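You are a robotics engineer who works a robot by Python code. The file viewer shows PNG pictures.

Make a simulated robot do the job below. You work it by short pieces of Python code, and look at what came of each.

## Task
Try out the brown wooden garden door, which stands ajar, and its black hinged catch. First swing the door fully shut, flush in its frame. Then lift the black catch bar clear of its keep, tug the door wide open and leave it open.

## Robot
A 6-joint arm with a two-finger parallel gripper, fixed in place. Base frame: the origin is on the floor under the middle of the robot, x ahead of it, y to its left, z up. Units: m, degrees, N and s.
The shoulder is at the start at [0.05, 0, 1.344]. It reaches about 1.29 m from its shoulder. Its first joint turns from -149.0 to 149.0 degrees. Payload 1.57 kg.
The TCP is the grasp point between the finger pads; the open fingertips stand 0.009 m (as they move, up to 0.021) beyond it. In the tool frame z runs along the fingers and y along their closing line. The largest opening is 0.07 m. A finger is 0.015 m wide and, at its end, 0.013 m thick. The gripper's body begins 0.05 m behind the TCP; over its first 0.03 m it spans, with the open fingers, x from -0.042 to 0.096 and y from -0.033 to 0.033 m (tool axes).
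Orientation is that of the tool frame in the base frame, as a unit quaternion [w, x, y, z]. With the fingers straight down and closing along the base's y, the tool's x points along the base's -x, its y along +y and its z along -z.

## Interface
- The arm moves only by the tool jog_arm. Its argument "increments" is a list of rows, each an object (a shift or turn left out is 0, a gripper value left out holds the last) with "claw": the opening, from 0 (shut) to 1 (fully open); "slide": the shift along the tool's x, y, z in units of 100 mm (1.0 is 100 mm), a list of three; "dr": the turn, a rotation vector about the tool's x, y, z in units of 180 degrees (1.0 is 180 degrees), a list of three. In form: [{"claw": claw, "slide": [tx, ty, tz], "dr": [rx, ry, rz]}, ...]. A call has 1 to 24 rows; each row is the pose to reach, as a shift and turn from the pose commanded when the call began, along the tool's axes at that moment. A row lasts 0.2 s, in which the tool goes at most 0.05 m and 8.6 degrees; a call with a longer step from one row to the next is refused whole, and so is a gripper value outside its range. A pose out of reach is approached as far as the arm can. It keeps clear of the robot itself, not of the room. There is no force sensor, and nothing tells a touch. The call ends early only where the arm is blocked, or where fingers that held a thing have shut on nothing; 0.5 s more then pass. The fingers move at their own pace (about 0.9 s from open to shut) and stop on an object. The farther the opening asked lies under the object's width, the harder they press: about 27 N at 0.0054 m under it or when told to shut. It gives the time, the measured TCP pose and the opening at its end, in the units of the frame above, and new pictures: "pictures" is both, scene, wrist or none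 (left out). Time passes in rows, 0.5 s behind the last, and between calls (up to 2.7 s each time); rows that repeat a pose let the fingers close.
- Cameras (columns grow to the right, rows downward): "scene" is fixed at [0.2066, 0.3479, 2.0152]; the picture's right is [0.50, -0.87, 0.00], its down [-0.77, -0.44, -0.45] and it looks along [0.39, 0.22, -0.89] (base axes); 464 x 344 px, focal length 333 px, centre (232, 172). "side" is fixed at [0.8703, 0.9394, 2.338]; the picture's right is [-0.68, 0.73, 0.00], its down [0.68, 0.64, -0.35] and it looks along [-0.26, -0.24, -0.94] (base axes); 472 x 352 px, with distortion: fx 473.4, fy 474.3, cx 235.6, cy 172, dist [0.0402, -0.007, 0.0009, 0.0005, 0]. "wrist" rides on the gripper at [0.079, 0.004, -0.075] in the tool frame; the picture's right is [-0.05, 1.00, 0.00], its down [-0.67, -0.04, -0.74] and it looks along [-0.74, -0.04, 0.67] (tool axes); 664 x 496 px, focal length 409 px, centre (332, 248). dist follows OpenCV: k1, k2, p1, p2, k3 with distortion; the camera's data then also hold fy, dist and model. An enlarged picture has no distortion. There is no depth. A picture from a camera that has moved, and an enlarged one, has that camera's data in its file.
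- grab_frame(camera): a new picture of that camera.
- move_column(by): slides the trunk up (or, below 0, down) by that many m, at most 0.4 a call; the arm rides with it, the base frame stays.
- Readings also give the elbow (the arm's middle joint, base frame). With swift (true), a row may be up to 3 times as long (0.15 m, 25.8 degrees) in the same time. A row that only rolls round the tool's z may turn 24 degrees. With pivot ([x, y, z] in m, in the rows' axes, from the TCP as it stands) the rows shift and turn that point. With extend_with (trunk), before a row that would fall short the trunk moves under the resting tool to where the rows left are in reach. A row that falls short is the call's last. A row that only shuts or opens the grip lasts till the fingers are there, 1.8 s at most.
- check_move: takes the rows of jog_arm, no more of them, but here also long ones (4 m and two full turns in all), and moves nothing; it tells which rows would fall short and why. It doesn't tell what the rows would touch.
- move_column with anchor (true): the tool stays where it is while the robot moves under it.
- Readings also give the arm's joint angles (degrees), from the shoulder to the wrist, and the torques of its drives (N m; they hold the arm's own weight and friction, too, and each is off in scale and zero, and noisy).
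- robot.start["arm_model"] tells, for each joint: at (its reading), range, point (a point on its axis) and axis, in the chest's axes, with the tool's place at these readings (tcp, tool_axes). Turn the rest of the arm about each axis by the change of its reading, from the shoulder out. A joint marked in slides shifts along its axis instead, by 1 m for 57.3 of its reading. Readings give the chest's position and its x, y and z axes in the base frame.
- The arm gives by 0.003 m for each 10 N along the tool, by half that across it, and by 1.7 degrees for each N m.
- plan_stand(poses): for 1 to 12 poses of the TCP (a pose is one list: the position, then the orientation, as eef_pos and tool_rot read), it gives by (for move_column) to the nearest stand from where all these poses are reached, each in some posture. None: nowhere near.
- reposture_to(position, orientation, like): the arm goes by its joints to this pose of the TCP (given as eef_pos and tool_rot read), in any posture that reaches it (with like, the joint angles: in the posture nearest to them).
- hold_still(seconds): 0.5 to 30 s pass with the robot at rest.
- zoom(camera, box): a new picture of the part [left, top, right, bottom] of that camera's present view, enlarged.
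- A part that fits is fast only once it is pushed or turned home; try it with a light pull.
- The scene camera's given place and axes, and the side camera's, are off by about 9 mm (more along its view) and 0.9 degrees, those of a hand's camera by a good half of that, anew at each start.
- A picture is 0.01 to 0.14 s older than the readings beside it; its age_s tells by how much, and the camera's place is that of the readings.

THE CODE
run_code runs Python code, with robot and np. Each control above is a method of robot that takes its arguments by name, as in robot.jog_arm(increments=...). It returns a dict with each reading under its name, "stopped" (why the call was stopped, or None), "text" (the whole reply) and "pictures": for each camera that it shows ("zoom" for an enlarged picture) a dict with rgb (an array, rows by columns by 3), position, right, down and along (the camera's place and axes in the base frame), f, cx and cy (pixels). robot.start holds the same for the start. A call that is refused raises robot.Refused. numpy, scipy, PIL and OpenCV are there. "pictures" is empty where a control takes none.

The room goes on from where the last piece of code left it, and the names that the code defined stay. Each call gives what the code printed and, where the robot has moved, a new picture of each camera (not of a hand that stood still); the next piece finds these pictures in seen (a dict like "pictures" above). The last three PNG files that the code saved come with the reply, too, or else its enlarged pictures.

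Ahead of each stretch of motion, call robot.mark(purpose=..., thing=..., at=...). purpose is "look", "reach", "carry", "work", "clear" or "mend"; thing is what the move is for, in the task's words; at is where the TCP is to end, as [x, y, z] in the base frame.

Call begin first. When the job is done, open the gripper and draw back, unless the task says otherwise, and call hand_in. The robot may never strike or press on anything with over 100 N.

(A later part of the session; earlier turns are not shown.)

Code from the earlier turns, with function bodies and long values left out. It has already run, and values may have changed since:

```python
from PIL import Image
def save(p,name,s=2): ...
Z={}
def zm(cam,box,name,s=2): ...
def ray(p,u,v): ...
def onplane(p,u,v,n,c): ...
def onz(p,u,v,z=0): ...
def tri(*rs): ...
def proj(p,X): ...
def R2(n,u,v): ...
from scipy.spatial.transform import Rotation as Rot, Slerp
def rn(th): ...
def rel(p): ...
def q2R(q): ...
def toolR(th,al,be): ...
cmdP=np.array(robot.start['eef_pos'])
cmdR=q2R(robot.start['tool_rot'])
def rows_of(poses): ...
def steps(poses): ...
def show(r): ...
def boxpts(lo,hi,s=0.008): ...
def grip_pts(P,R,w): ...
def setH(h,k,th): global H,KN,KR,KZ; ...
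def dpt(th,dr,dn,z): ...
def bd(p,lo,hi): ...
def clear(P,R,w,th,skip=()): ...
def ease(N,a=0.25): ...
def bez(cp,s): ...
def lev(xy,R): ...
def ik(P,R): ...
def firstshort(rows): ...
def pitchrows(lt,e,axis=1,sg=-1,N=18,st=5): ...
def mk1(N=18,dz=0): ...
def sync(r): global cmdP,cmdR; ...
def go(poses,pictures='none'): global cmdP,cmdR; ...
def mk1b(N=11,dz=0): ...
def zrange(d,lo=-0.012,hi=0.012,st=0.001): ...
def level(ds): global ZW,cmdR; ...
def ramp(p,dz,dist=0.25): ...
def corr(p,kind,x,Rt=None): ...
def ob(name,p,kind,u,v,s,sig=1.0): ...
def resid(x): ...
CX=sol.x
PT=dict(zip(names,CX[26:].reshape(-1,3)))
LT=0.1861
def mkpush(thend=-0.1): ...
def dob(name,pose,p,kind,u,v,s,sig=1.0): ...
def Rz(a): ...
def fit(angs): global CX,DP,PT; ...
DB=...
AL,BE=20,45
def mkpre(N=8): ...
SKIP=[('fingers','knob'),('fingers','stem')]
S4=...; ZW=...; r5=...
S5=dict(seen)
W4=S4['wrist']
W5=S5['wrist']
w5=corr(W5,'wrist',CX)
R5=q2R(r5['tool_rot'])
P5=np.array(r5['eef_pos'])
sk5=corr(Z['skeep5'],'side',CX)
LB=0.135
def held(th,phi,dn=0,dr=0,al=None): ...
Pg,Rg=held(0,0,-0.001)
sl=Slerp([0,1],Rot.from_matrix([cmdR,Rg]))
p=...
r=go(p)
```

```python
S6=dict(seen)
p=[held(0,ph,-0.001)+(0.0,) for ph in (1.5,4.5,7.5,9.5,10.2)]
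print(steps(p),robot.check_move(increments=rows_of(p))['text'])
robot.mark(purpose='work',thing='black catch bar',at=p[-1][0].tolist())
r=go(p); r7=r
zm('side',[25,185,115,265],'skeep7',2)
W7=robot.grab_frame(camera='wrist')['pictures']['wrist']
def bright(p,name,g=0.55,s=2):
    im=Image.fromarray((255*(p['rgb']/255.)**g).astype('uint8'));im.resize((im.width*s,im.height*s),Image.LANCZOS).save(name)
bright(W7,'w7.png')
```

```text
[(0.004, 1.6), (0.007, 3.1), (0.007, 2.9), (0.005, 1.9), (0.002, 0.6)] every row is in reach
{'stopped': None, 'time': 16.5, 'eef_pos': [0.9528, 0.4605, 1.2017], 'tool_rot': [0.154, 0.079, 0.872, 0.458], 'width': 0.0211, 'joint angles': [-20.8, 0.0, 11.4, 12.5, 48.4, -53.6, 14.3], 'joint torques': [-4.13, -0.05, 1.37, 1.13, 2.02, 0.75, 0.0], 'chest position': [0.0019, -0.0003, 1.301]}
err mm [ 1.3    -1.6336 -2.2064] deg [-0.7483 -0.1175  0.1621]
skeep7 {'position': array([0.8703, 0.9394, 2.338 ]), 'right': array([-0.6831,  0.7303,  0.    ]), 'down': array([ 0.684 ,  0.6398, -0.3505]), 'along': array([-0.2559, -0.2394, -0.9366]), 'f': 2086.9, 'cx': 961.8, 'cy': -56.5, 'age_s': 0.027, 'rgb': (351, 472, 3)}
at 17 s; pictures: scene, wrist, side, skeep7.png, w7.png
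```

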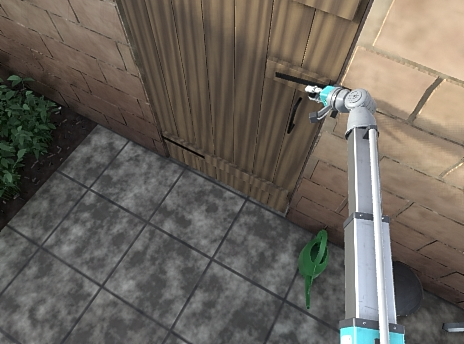

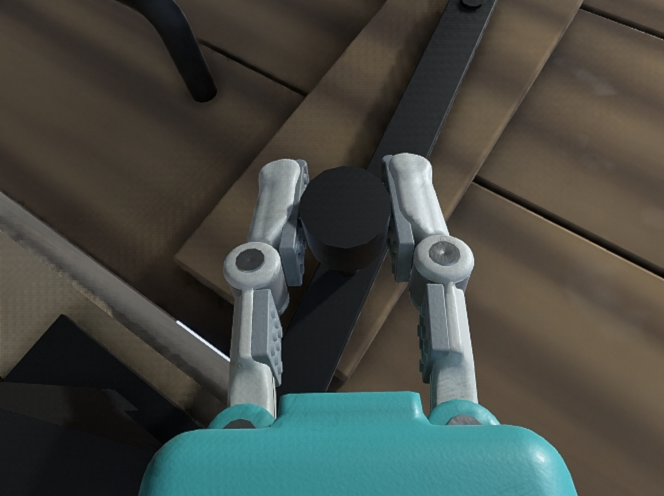

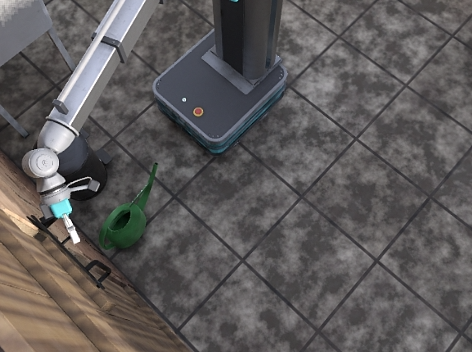

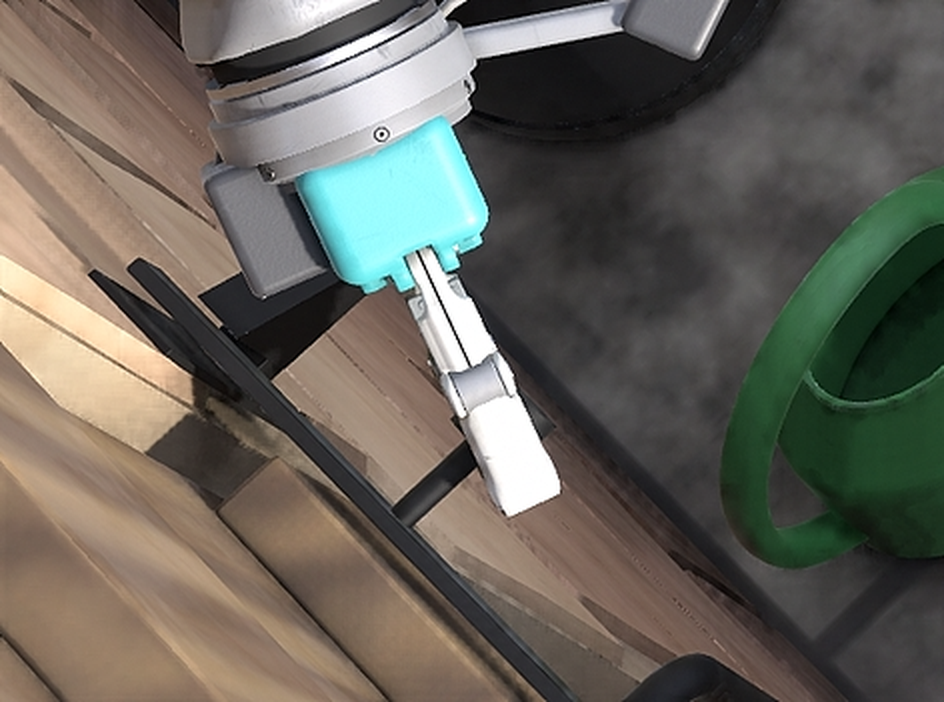

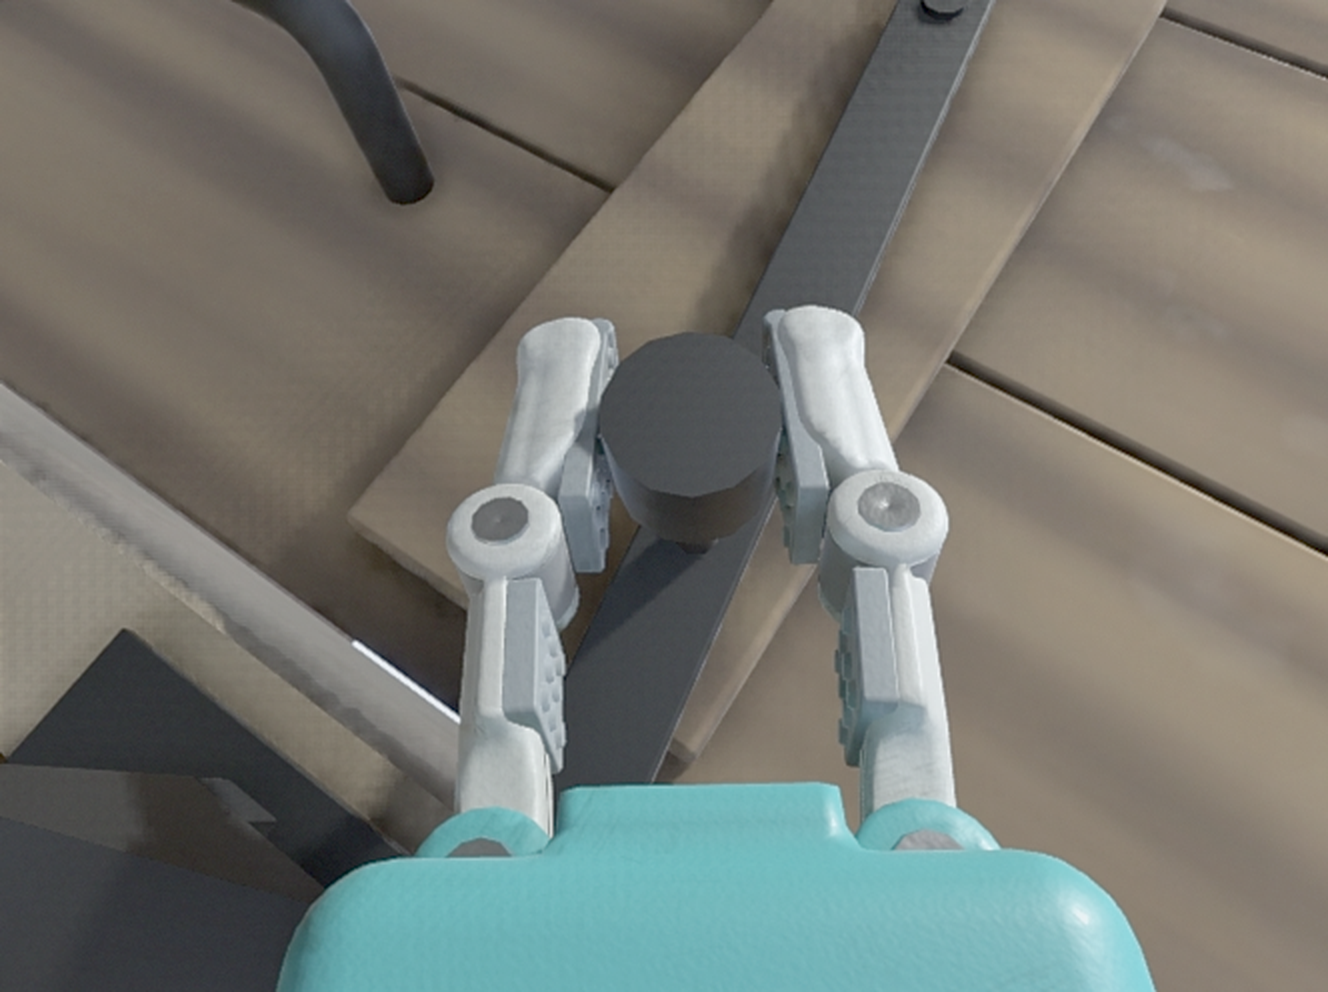

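```python
sk7=corr(Z['skeep7'],'side',CX)
a=onplane(sk7,179.5/2,285.5/2,[0,1,0],0.3586);b=onplane(sk7,141.5/2,256.5/2,[0,1,0],0.3586+0.004)
print(a,b); lift=(b-a)[2]; gapk=DP['tipbot'][2]+lift*0.211/0.237-PT['ramp top L'][2]; print('tip lift',lift,'clearance over keep',gapk)
d=np.array([0.3,0.8,1.4,2.0,2.5,2.8,2.9,2.9,2.9,2.9,2.9,2.9,2.8,2.5,2.0,1.4,0.8,0.3]); ths=np.cumsum(d)
p=[held(t,10.2,-0.001)+(0.0,) for t in ths]
print(ths[-1],steps(p),robot.check_move(increments=rows_of(p))['text'])
if gapk>0.005:
    robot.mark(purpose='work',thing='brown wooden garden door',at=held(72,0,-0.001)[0].tolist())
    r=go(p); r8=r
```

```text
[0.9877 0.3586 1.1896] [0.9861 0.3626 1.2258]
tip lift 0.03619011869639999 clearance over keep 0.01076192125128217
36.99999999999999 [(0.004, 0.3), (0.012, 0.8), (0.02, 1.4), (0.029, 2.0), (0.036, 2.5), (0.04, 2.8), (0.042, 2.9), (0.042, 2.9), (0.042, 2.9), (0.042, 2.9), (0.042, 2.9), (0.042, 2.9), (0.04, 2.8), (0.036, 2.5), (0.029, 2.0), (0.02, 1.4), (0.012, 0.8), (0.004, 0.3)] every row is in reach
{'stopped': None, 'time': 20.5, 'eef_pos': [0.4638, 0.6508, 1.2043], 'tool_rot': [0.293, 0.354, 0.798, 0.389], 'width': 0.0211, 'joint angles': [-64.3, 0.0, 4.0, 5.0, -43.0, -46.1, 130.3], 'joint torques': [-1.68, -0.04, 1.72, 1.92, -0.81, 1.11, -0.03], 'chest position': [-0.0002, -0.0007, 1.3019]}
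err mm [-0.4405 -0.8014  0.3936] deg [-0.1579  0.0417 -0.1682]
at 21 s; pictures: scene, wrist, side
```

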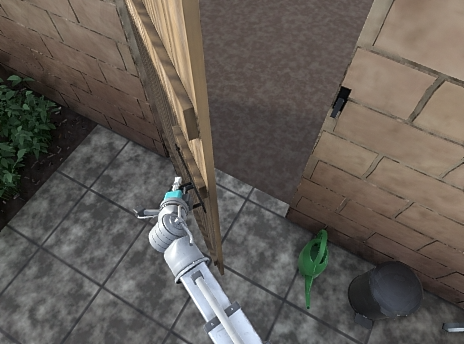

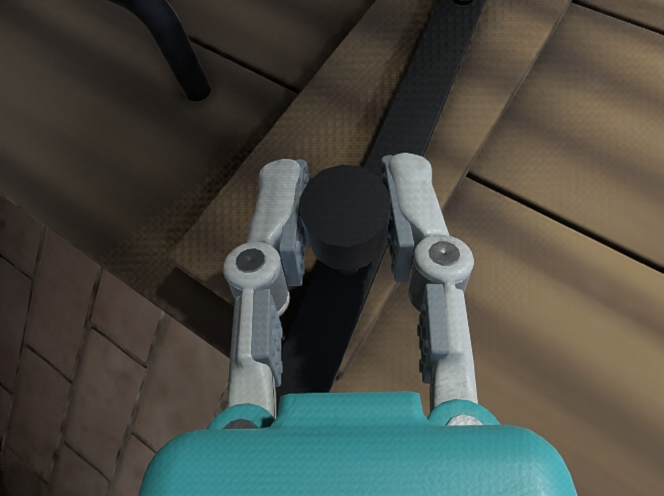

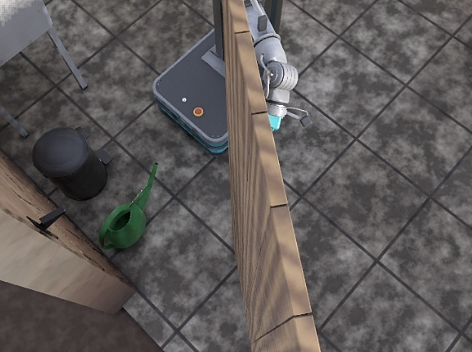

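```python
def grip_pts(P,R,w):
    parts={}
    f=np.vstack([boxpts([-.0075,w/2,-.015],[.0075,w/2+.013,.021-0.012*(w/.07)**2],.004),boxpts([-.009,w/2+.003,-.03],[.009,w/2+.019,-.008],.004),boxpts([-.009,.01,-.05],[.009,max(.025,w/2+.012),-.03],.004)])
    parts['fingers']=np.vstack([f,f*[1,-1,1]])@R.T+P
    parts['body']=np.vstack([boxpts([-.02,-.033,-.08],[.096,.033,-.05],.005),boxpts([-.042,-.02,-.09],[-.018,.02,-.052],.003),boxpts([-.04,-.04,-.186],[.04,.04,-.08])])@R.T+P
    W=P-LT*R[:,2]; a=W-[0.05,0,W[2]]; l=np.linalg.norm(a); a/=l; A=np.column_stack([a,np.cross([0,0,1],a),[0,0,1]])
    parts['arm']=boxpts([-0.4,-.05,-.05],[.045,.05,.05],.015)@A.T+W
    return parts
def sm(x): x=np.clip(x,0,1); return x*x*(3-2*x)
def mkpull(te,ale,N=20):
    return [(t,held(t,10.2*(1-sm((t-39)/33)),-0.001,al=20+(ale-20)*sm((t-45)/28))) for t in 37+(te-37)*ease(N,0.33)]
for te,ale in ((75,4),(75.5,4),(76,4),(76.3,4),(76.6,4),(77,4)):
    q=mkpull(te,ale); p=[h+(0.0,) for t,h in q]
    print(te,ale,ik(*q[-1][1]),clear(*q[-1][1],0.021,te,SKIP),robot.check_move(increments=rows_of(p))['text'][:170])
q=mkpull(76,4);print(steps([h+(0.0,) for t,h in q]))
for t,h in q[1::2]: print(round(t,1),ik(*h),clear(*h,0.021,t,SKIP)[:1],clear(*h,0.021,t,SKIP+[(a,b) for a in('fingers','body') for b in DB])[:1])
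zm('scene',[135,150,245,300],'s8',2)
```

```text
75 4 [-90.2731   1.0858 -48.9128 -82.8513 170.3588] [(0.01, 'body', 'block'), (0.011, 'body', 'bar'), (0.027, 'fingers', 'bar')] every row is in reach
75.5 4 [-90.3602   1.0941 -48.9597 -83.294  170.7473] [(0.01, 'body', 'block'), (0.011, 'body', 'bar'), (0.027, 'fingers', 'bar')] every row is in reach
76 4 [-90.4422   1.1024 -49.0031 -83.7331 171.1317] [(0.01, 'body', 'block'), (0.011, 'body', 'bar'), (0.027, 'fingers', 'bar')] every row is in reach
76.3 4 [-90.489    1.1074 -49.0275 -83.9949 171.3605] [(0.01, 'body', 'block'), (0.011, 'body', 'bar'), (0.027, 'fingers', 'bar')] every row is in reach
76.6 4 [-90.5341   1.1124 -49.0508 -84.2555 171.5879] [(0.01, 'body', 'block'), (0.011, 'body', 'bar'), (0.027, 'fingers', 'bar')] every row is in reach
77 4 [-90.5914   1.119  -49.08   -84.601  171.889 ] [(0.01, 'body', 'block'), (0.011, 'body', 'bar'), (0.027, 'fingers', 'bar')] would fall short: row 20 (row 20: joint 2, 3, 6 at its end (1 is at the shoulder); short by 0.006 m and 1.0 degrees; no clear posture reaches the last pose from here; wit
[(0.004, 0.3), (0.013, 0.9), (0.021, 1.4), (0.027, 1.9), (0.032, 2.3), (0.036, 2.5), (0.037, 2.1), (0.037, 1.8), (0.037, 1.7), (0.037, 1.7), (0.037, 1.7), (0.037, 1.8), (0.037, 1.8), (0.037, 1.8), (0.036, 1.8), (0.032, 1.8), (0.027, 1.8), (0.021, 1.4), (0.013, 0.9), (0.004, 0.3)]
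38.2 [-66.0572   0.6435 -45.0069 -47.7847 133.1814] [(0.022, 'fingers', 'bar')] [(0.084, 'arm', 'bar')]
41.5 [-70.5717   0.667  -49.2447 -53.6494 139.9393] [(0.022, 'fingers', 'bar')] [(0.084, 'arm', 'bar')]
46.3 [-76.0731   0.712  -52.3659 -62.0625 146.7247] [(0.022, 'fingers', 'bar')] [(0.083, 'arm', 'bar')]
51.4 [-80.6058   0.7677 -52.7175 -68.6423 151.7716] [(0.023, 'fingers', 'bar')] [(0.077, 'arm', 'bar')]
56.5 [-83.9358   0.8269 -51.512  -72.5175 155.8898] [(0.024, 'body', 'bar')] [(0.07, 'arm', 'bar')]
61.7 [-86.3879   0.8901 -49.8856 -74.8752 159.7563] [(0.017, 'body', 'bar')] [(0.065, 'arm', 'bar')]
66.8 [-88.2143   0.9588 -48.6662 -76.9665 163.6974] [(0.013, 'body', 'bar')] [(0.062, 'arm', 'bar')]
71.5 [-89.5176   1.0288 -48.5078 -79.7807 167.5186] [(0.01, 'body', 'block')] [(0.059, 'arm', 'slab')]
74.8 [-90.2393   1.0827 -48.8944 -82.6854 170.2129] [(0.01, 'body', 'block')] [(0.056, 'arm', 'slab')]
76.0 [-90.4422   1.1024 -49.0031 -83.7331 171.1317] [(0.01, 'body', 'block')] [(0.055, 'arm', 'slab')]
s8 {'position': array([0.2066, 0.3479, 2.0152]), 'right': array([ 0.4978, -0.8673,  0.    ]), 'down': array([-0.7741, -0.4443, -0.4509]), 'along': array([ 0.3911,  0.2245, -0.8926]), 'f': 762.7, 'cx': 328.3, 'cy': 50.5, 'age_s': 0.024, 'rgb': (344, 464, 3)}
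at 21 s; pictures: scene, wrist, side, s8.png
```

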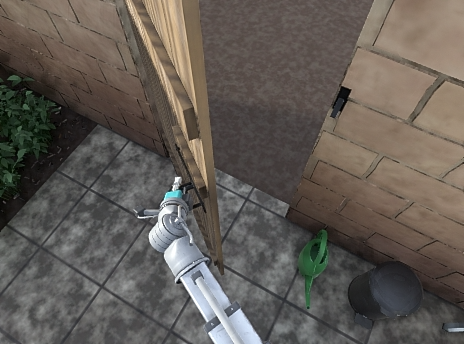

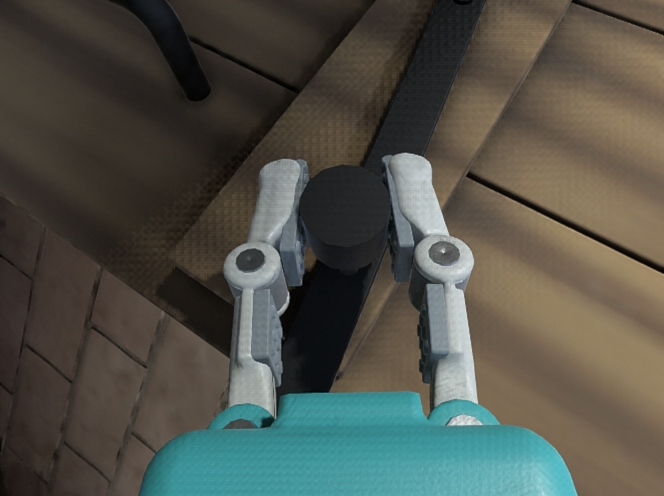

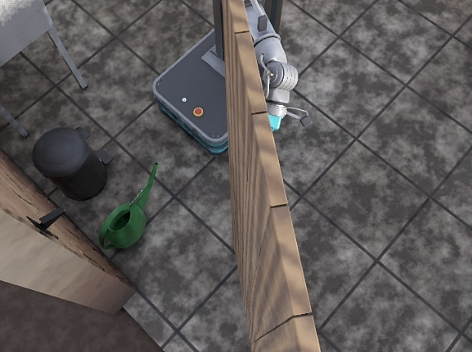

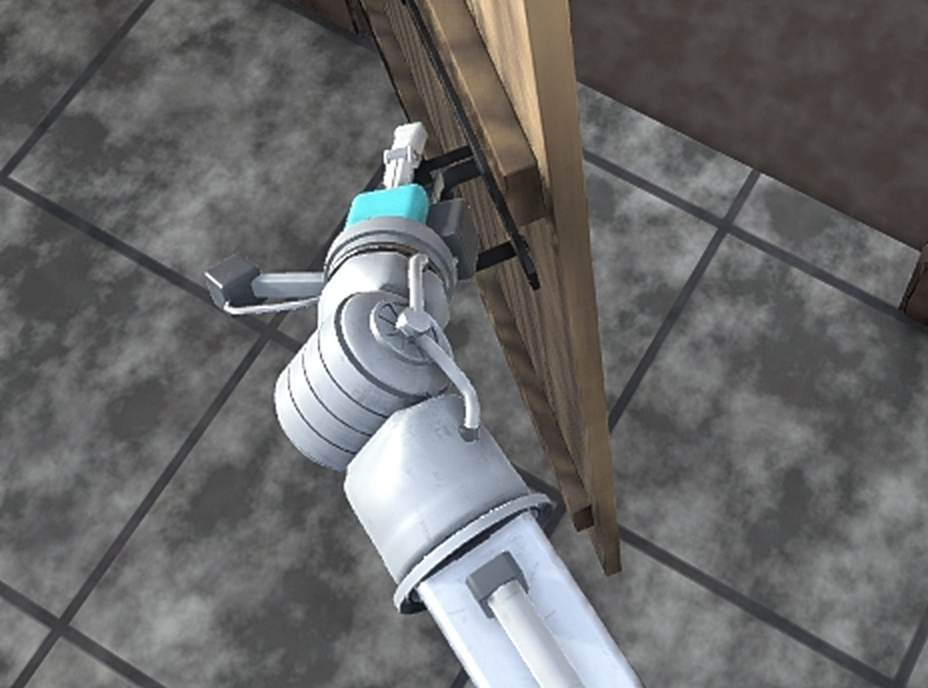

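```python
q=mkpull(76,4); p=[h+(0.0,) for t,h in q]
robot.mark(purpose='work',thing='brown wooden garden door',at=p[-1][0].tolist())
r=go(p); r9=r
```

```text
{'stopped': None, 'time': 25.1, 'eef_pos': [0.1819, 1.1237, 1.182], 'tool_rot': [0.28, 0.571, 0.708, 0.307], 'width': 0.0211, 'joint angles': [-90.4, 0.0, 17.4, 18.2, -48.7, -83.7, 171.0], 'joint torques': [1.96, -0.04, -0.73, -0.71, -1.33, 0.12, -0.06], 'chest position': [0.0003, 0.001, 1.3033]}
err mm [ 0.9499 -0.0411  2.    ] deg [-0.0538  0.1899  0.0478]
at 25 s; pictures: scene, wrist, side
```

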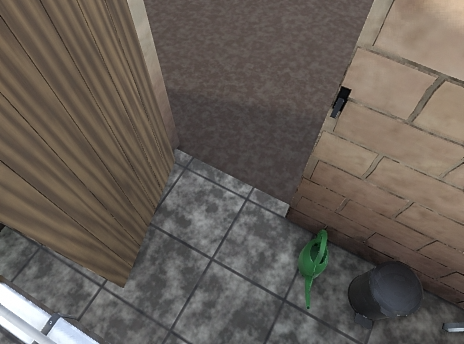

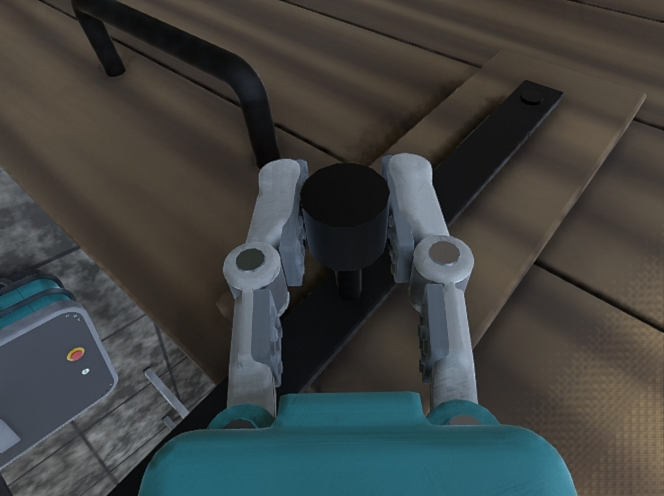

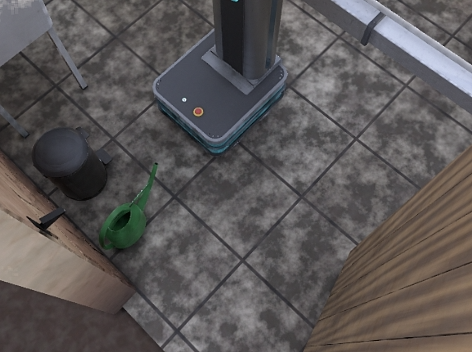

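```python
S9=dict(seen); s9=corr(S9['scene'],'scene',CX)
a=onz(s9,124,288,0.03);b=onz(s9,176,165,0.03);d=b-a;print('door angle by scene',np.degrees(np.arctan2(d[0],d[1])))
T0=Rot.from_rotvec([0,-np.pi/2,0]).as_matrix()@np.diag([-1,1,-1.])
def fk(q):
    h=np.radians(-q[0]);R=Rz(h)@Rot.from_euler('XYX',[q[2],-q[3],q[4]],degrees=True).as_matrix()@T0
    return np.array([.05+q[1]*np.cos(h),q[1]*np.sin(h),ZW])+LT*R[:,2],R
q0=ik(cmdP,cmdR);print(q0,fk(q0)[0]-cmdP)
def qret(t):
    return q0+np.array([-12*sm(t/0.95),-0.004*sm(t/0.3)-0.13*sm((t-0.42)/0.58),-27*sm(t/0.55),12*sm((t-0.4)/0.6),-3*sm(t)])
r76,n76=rn(np.radians(76));k76=dpt(76,0,0,KZ)
N=12
pr=[(cmdP.copy(),cmdR.copy(),0.62)]+[fk(qret(i/N))+(0.62,) for i in range(1,N+1)]
print(steps(pr))
for P,R,c in pr: print(np.array([(P-k76)@r76,(P-k76)@n76,P[2]-KZ]),clear(P,R,c*.07,76)[:3])
print(robot.check_move(increments=rows_of(pr))['text'])
```

```text
door angle by scene 77.14751827498976
[-90.4422   1.1024 -49.0031 -83.7331 171.1317] [-0.  0.  0.]
[(0.0, 0.0), (0.004, 1.7), (0.012, 4.4), (0.019, 5.9), (0.025, 6.3), (0.029, 5.6), (0.03, 4.2), (0.031, 3.4), (0.031, 3.8), (0.029, 3.7), (0.024, 3.1), (0.016, 2.1), (0.005, 0.7)]
[-0.    -0.001  0.   ] [(0.005, 'fingers', 'knob'), (0.01, 'body', 'block'), (0.011, 'body', 'bar')]
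[ 0.0016 -0.0007  0.0041] [(0.003, 'fingers', 'knob'), (0.013, 'body', 'bar'), (0.013, 'body', 'block')]
[0.0071 0.0008 0.0151] [(0.0, 'fingers', 'knob'), (0.008, 'fingers', 'stem'), (0.021, 'body', 'bar')]
[0.0178 0.0047 0.0307] [(0.002, 'fingers', 'knob'), (0.01, 'fingers', 'stem'), (0.029, 'body', 'bar')]
[0.0343 0.0115 0.0483] [(0.019, 'fingers', 'knob'), (0.029, 'fingers', 'stem'), (0.036, 'fingers', 'bar')]
[0.0566 0.0199 0.0642] [(0.043, 'fingers', 'knob'), (0.047, 'fingers', 'bar'), (0.054, 'fingers', 'stem')]
[0.0841 0.0246 0.0747] [(0.055, 'fingers', 'bar'), (0.07, 'fingers', 'knob'), (0.072, 'body', 'bar')]
[0.115  0.0201 0.0769] [(0.055, 'fingers', 'bar'), (0.088, 'body', 'bar'), (0.093, 'fingers', 'slab')]
[0.1443 0.009  0.0772] [(0.057, 'fingers', 'bar'), (0.102, 'fingers', 'slab'), (0.108, 'body', 'bar')]
[ 0.1694 -0.0058  0.0776] [(0.068, 'fingers', 'bar'), (0.113, 'fingers', 'slab'), (0.128, 'body', 'bar')]
[ 0.1879 -0.0209  0.0781] [(0.082, 'fingers', 'bar'), (0.122, 'fingers', 'slab'), (0.144, 'body', 'bar')]
[ 0.1981 -0.0328  0.0785] [(0.091, 'fingers', 'bar'), (0.128, 'fingers', 'slab'), (0.154, 'body', 'bar')]
[ 0.1996 -0.038   0.0786] [(0.092, 'fingers', 'bar'), (0.128, 'fingers', 'slab'), (0.156, 'body', 'bar')]
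would fall short: row 10, 11, 12, 13 (row 10: the arm would meet the robot's body; short by 0.03 m and 4.0 degrees; no clear posture reaches the last pose from here; with extend_with the robot looks for a place from which the rows are in reach)
at 25 s; pictures: scene, wrist, side
```

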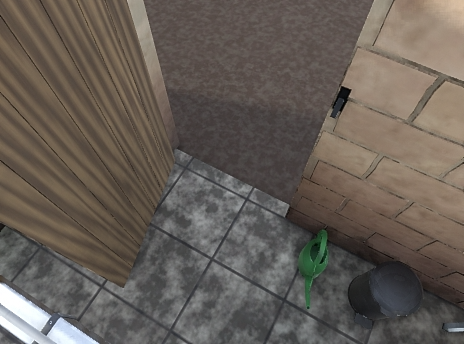

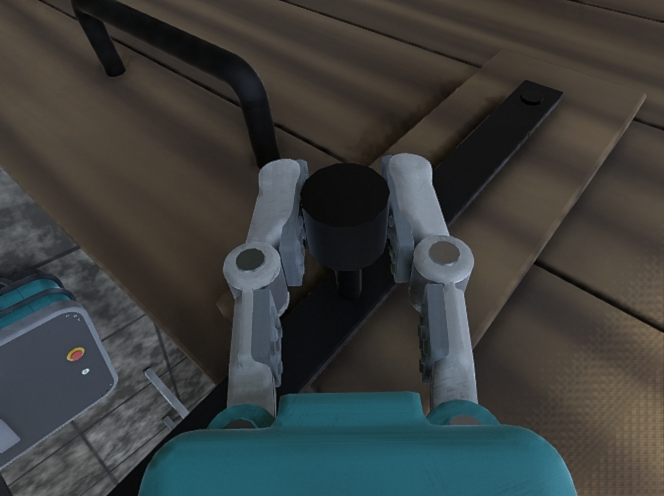

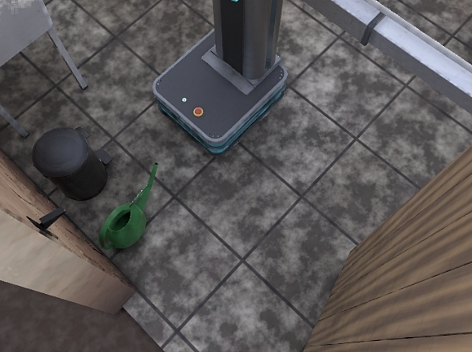

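```python
def qret(t):
    u=sm(t/0.42)
    return q0+np.array([-6.5*(1.25*u-0.25*u*u),-0.004*sm(t/0.25)-0.30*sm((t-0.26)/0.74),-24*u,42*sm((t-0.27)/0.6),-3*sm(t)])
N=13
pr=[(cmdP.copy(),cmdR.copy(),0.68)]+[fk(qret(i/N))+(0.68 if i<6 else 1.0,) for i in range(1,N+1)]
print(steps(pr))
for P,R,c in pr: print(np.array([(P-k76)@r76,(P-k76)@n76,P[2]-KZ]),'knob in tool',R.T@(k76-P),clear(P,R,c*.07,76)[:2])
print(robot.check_move(increments=rows_of(pr))['text'])
```

```text
[(0.0, 0.0), (0.011, 2.3), (0.026, 5.5), (0.031, 6.8), (0.027, 6.4), (0.019, 5.8), (0.014, 6.2), (0.02, 7.6), (0.026, 8.0), (0.03, 7.4), (0.032, 5.7), (0.03, 3.0), (0.024, 0.2), (0.009, 0.1)]
[-0.    -0.001  0.   ] knob in tool [ 0.001  -0.     -0.0001] [(0.008, 'fingers', 'knob'), (0.01, 'body', 'block')]
[0.009  0.002  0.0052] knob in tool [-0.0013  0.0015  0.0104] [(0.006, 'fingers', 'knob'), (0.014, 'body', 'bar')]
[0.0297 0.0089 0.0187] knob in tool [-0.007   0.0005  0.0355] [(0.018, 'fingers', 'knob'), (0.024, 'body', 'bar')]
[0.0533 0.017  0.0367] knob in tool [-0.0138 -0.0097  0.0648] [(0.039, 'body', 'bar'), (0.039, 'fingers', 'knob')]
[0.0735 0.0223 0.0544] knob in tool [-0.0183 -0.0267  0.0884] [(0.046, 'fingers', 'bar'), (0.058, 'body', 'bar')]
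[0.0875 0.0189 0.0664] knob in tool [-0.0198 -0.0405  0.1019] [(0.045, 'fingers', 'bar'), (0.065, 'body', 'bar')]
[0.0948 0.0072 0.0692] knob in tool [-0.0198 -0.0426  0.1078] [(0.031, 'fingers', 'bar'), (0.063, 'body', 'bar')]
[ 0.105  -0.0093  0.0716] knob in tool [-0.0208 -0.0429  0.1182] [(0.022, 'fingers', 'bar'), (0.067, 'body', 'bar')]
[ 0.1194 -0.0304  0.0752] knob in tool [-0.024  -0.0437  0.1355] [(0.023, 'fingers', 'bar'), (0.061, 'fingers', 'slab')]
[ 0.136  -0.0554  0.0793] knob in tool [-0.0289 -0.0449  0.1581] [(0.043, 'fingers', 'bar'), (0.066, 'fingers', 'slab')]
[ 0.1515 -0.0831  0.083 ] knob in tool [-0.0323 -0.0457  0.1833] [(0.069, 'fingers', 'bar'), (0.08, 'fingers', 'slab')]
[ 0.1617 -0.1113  0.085 ] knob in tool [-0.0273 -0.0448  0.2073] [(0.091, 'fingers', 'slab'), (0.094, 'fingers', 'bar')]
[ 0.1651 -0.1351  0.0851] knob in tool [-0.0126 -0.0419  0.2255] [(0.099, 'fingers', 'slab'), (0.114, 'fingers', 'bar')]
[ 0.1662 -0.1441  0.0851] knob in tool [-0.0067 -0.0406  0.2322] [(0.103, 'fingers', 'slab'), (0.121, 'fingers', 'bar')]
would fall short: row 5 (row 5: joint 3, 6 at its end (1 is at the shoulder); short by 0.008 m and 2.0 degrees; another posture of the arm reaches the last pose; with extend_with the robot looks for a place from which the rows are in reach)
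at 25 s; pictures: scene, wrist, side
```

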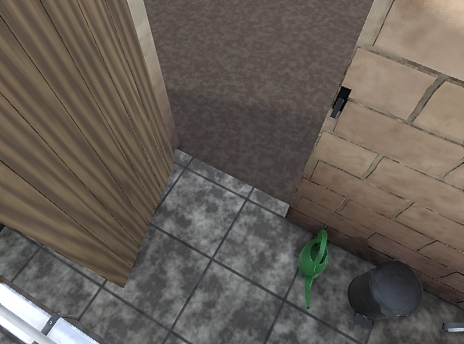

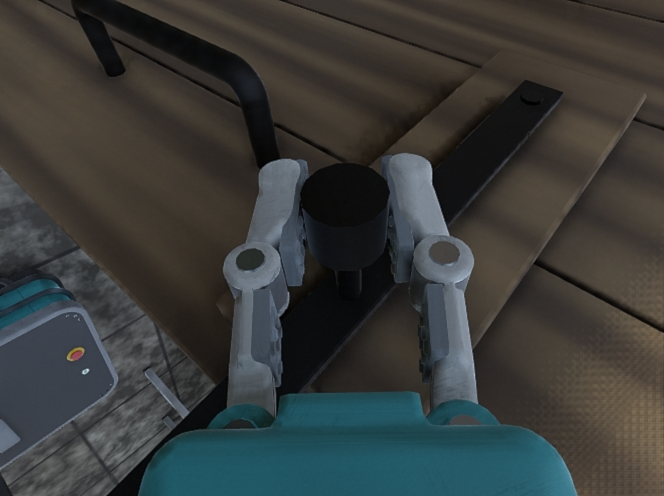

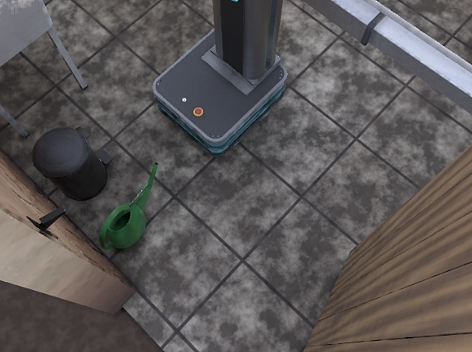

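```python
def qret(t):
    u=sm(t/0.42)
    return q0+np.array([-6.5*(1.25*u-0.25*u*u),-0.012*sm(t/0.28)-0.36*sm((t-0.26)/0.74),-25*u,44*sm((t-0.2)/0.65),-10*sm(t/0.6)])
N=14
pr=[(cmdP.copy(),cmdR.copy(),0.68)]+[fk(qret(i/N))+(0.68 if i<10 else 1.0,) for i in range(1,N+1)]
print(steps(pr))
cl=[clear(P,R,c*.07,76)[0] for P,R,c in pr];print(cl)
t=robot.check_move(increments=rows_of(pr))['text'];print(t)
if 'every row' in t and min(c[0] for c in cl)>=0.005:
    robot.mark(purpose='clear',thing='black catch bar',at=pr[-1][0].tolist())
    r=go(pr)
```

```text
[(0.0, 0.0), (0.009, 2.2), (0.023, 5.4), (0.028, 6.9), (0.029, 7.5), (0.022, 7.5), (0.016, 6.8), (0.022, 7.1), (0.03, 7.2), (0.036, 6.8), (0.04, 5.6), (0.039, 3.7), (0.036, 1.2), (0.026, 0.0), (0.009, 0.0)]
[(0.008, 'fingers', 'knob'), (0.006, 'fingers', 'knob'), (0.016, 'fingers', 'knob'), (0.032, 'fingers', 'bar'), (0.041, 'fingers', 'bar'), (0.046, 'fingers', 'bar'), (0.04, 'fingers', 'bar'), (0.033, 'fingers', 'bar'), (0.031, 'fingers', 'bar'), (0.047, 'fingers', 'bar'), (0.082, 'fingers', 'bar'), (0.104, 'fingers', 'slab'), (0.125, 'fingers', 'slab'), (0.142, 'fingers', 'slab'), (0.149, 'fingers', 'slab')]
every row is in reach
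{'stopped': None, 'time': 26.8, 'eef_pos': [0.1468, 1.1232, 1.2026], 'tool_rot': [0.331, 0.517, 0.706, 0.352], 'width': 0.0473, 'joint angles': [-93.1, 0.0, 17.2, 18.0, -57.6, -83.7, 169.0], 'joint torques': [-0.1, -0.05, -0.85, -0.59, -1.1, -0.03, 0.04], 'chest position': [0.0001, 0.0007, 1.3018]}
err mm [ 88.8653 242.2837 -65.9725] deg [-13.2927  18.3853 -46.9526]
time: 26.8
eef_pos: [0.1468, 1.1232, 1.2026]
tool_rot: [0.331, 0.517, 0.706, 0.352]
width: 0.0473
joint angles: [-93.1, 0.0, 17.2, 18.0, -57.6, -83.7, 169.0]
joint torques: [-0.1, -0.05, -0.85, -0.59, -1.1, -0.03, 0.04]
elbow: [-0.0016, 0.9934, 1.302]
out of reach, approached as far as the arm can: row 4 (row 4: joint 3 at its end (1 is at the shoulder); short by 0.018 m and 5.0 degrees)
joints allow a turn about the tool's z of: [0.0, -340.0]
trunk travel left (down, up): [-0.797, 0.173]
chest position: [0.0001, 0.0007, 1.3018]
chest axes: [[1.0, 0.0, 0.0001], [0.0, 1.0, -0.0001], [-0.0001, 0.0001, 1.0]]
at 27 s; pictures: scene, wrist, side
```

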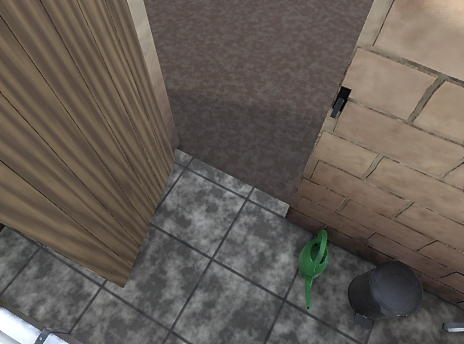

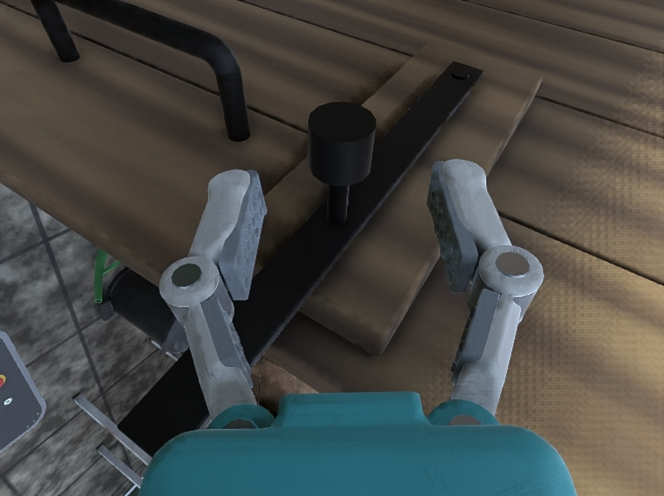

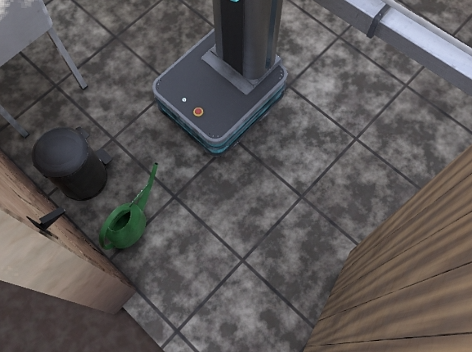

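```python
r10=r; sync(r10); ZW=cmdP[2]-LT*cmdR[2,2]; q0=ik(cmdP,cmdR); print(ZW,q0)
def qret(t):
    u=sm(t/0.42)
    return q0+np.array([-3.9*u,-0.03*sm(t/0.35)-0.32*sm((t-0.18)/0.82),-17*u,40*sm((t-0.05)/0.85),-6*sm(t/0.7)])
N=14
pr=[fk(qret(i/N))+(0.68 if i<11 else 1.0,) for i in range(1,N+1)]
print(steps(pr))
cl=[clear(P,R,c*.07,76)[0] for P,R,c in pr];print(cl)
t=robot.check_move(increments=rows_of(pr))['text'];print(t)
if 'every row' in t and min(c[0] for c in cl)>=0.015:
    robot.mark(purpose='clear',thing='black catch bar',at=pr[-1][0].tolist())
    r=go(pr)
```

```text
1.3017338844464015 [-93.0357   1.0959 -57.5896 -83.6492 168.9591]
[(0.006, 1.4), (0.014, 3.9), (0.019, 5.6), (0.021, 6.3), (0.021, 6.1), (0.019, 5.3), (0.024, 5.1), (0.028, 5.0), (0.031, 4.6), (0.031, 3.9), (0.029, 2.9), (0.025, 1.7), (0.018, 0.3), (0.007, 0.0)]
[(0.025, 'fingers', 'knob'), (0.028, 'fingers', 'bar'), (0.03, 'fingers', 'bar'), (0.028, 'fingers', 'bar'), (0.029, 'fingers', 'bar'), (0.029, 'fingers', 'bar'), (0.029, 'fingers', 'bar'), (0.04, 'fingers', 'bar'), (0.063, 'fingers', 'slab'), (0.077, 'fingers', 'slab'), (0.1, 'fingers', 'slab'), (0.119, 'fingers', 'slab'), (0.132, 'fingers', 'slab'), (0.137, 'fingers', 'slab')]
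every row is in reach
{'stopped': None, 'time': 30.2, 'eef_pos': [0.0666, 0.8871, 1.2687], 'tool_rot': [0.226, 0.198, 0.743, 0.598], 'width': 0.0696, 'joint angles': [-97.0, 0.0, 7.2, 7.9, -74.7, -43.8, 163.1], 'joint torques': [0.01, -0.04, 0.13, 0.3, -0.87, 0.18, -0.01], 'chest position': [0.0001, 0.0006, 1.3018]}
err mm [ 0.0045 -1.9801  1.1004] deg [ 0.0282 -0.0441  0.0457]
at 30 s; pictures: scene, wrist, side
```

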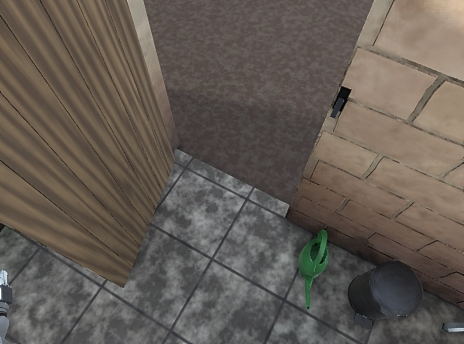

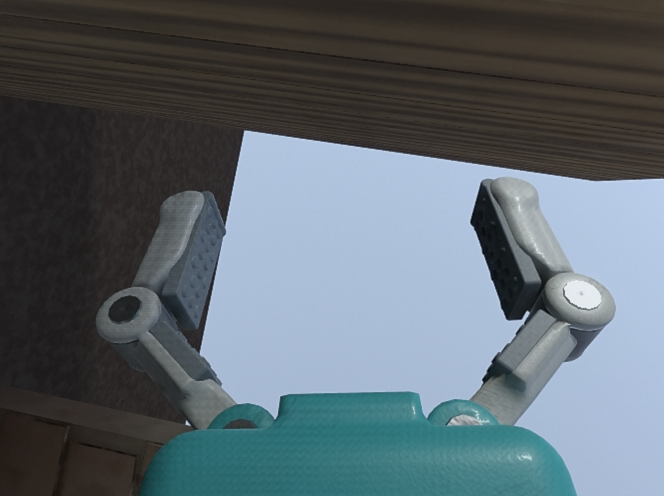

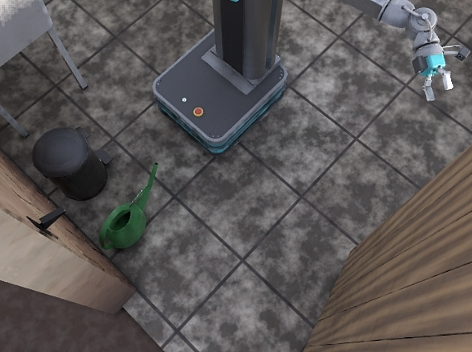

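Request:
hand_in()

```text
Handed in.
```

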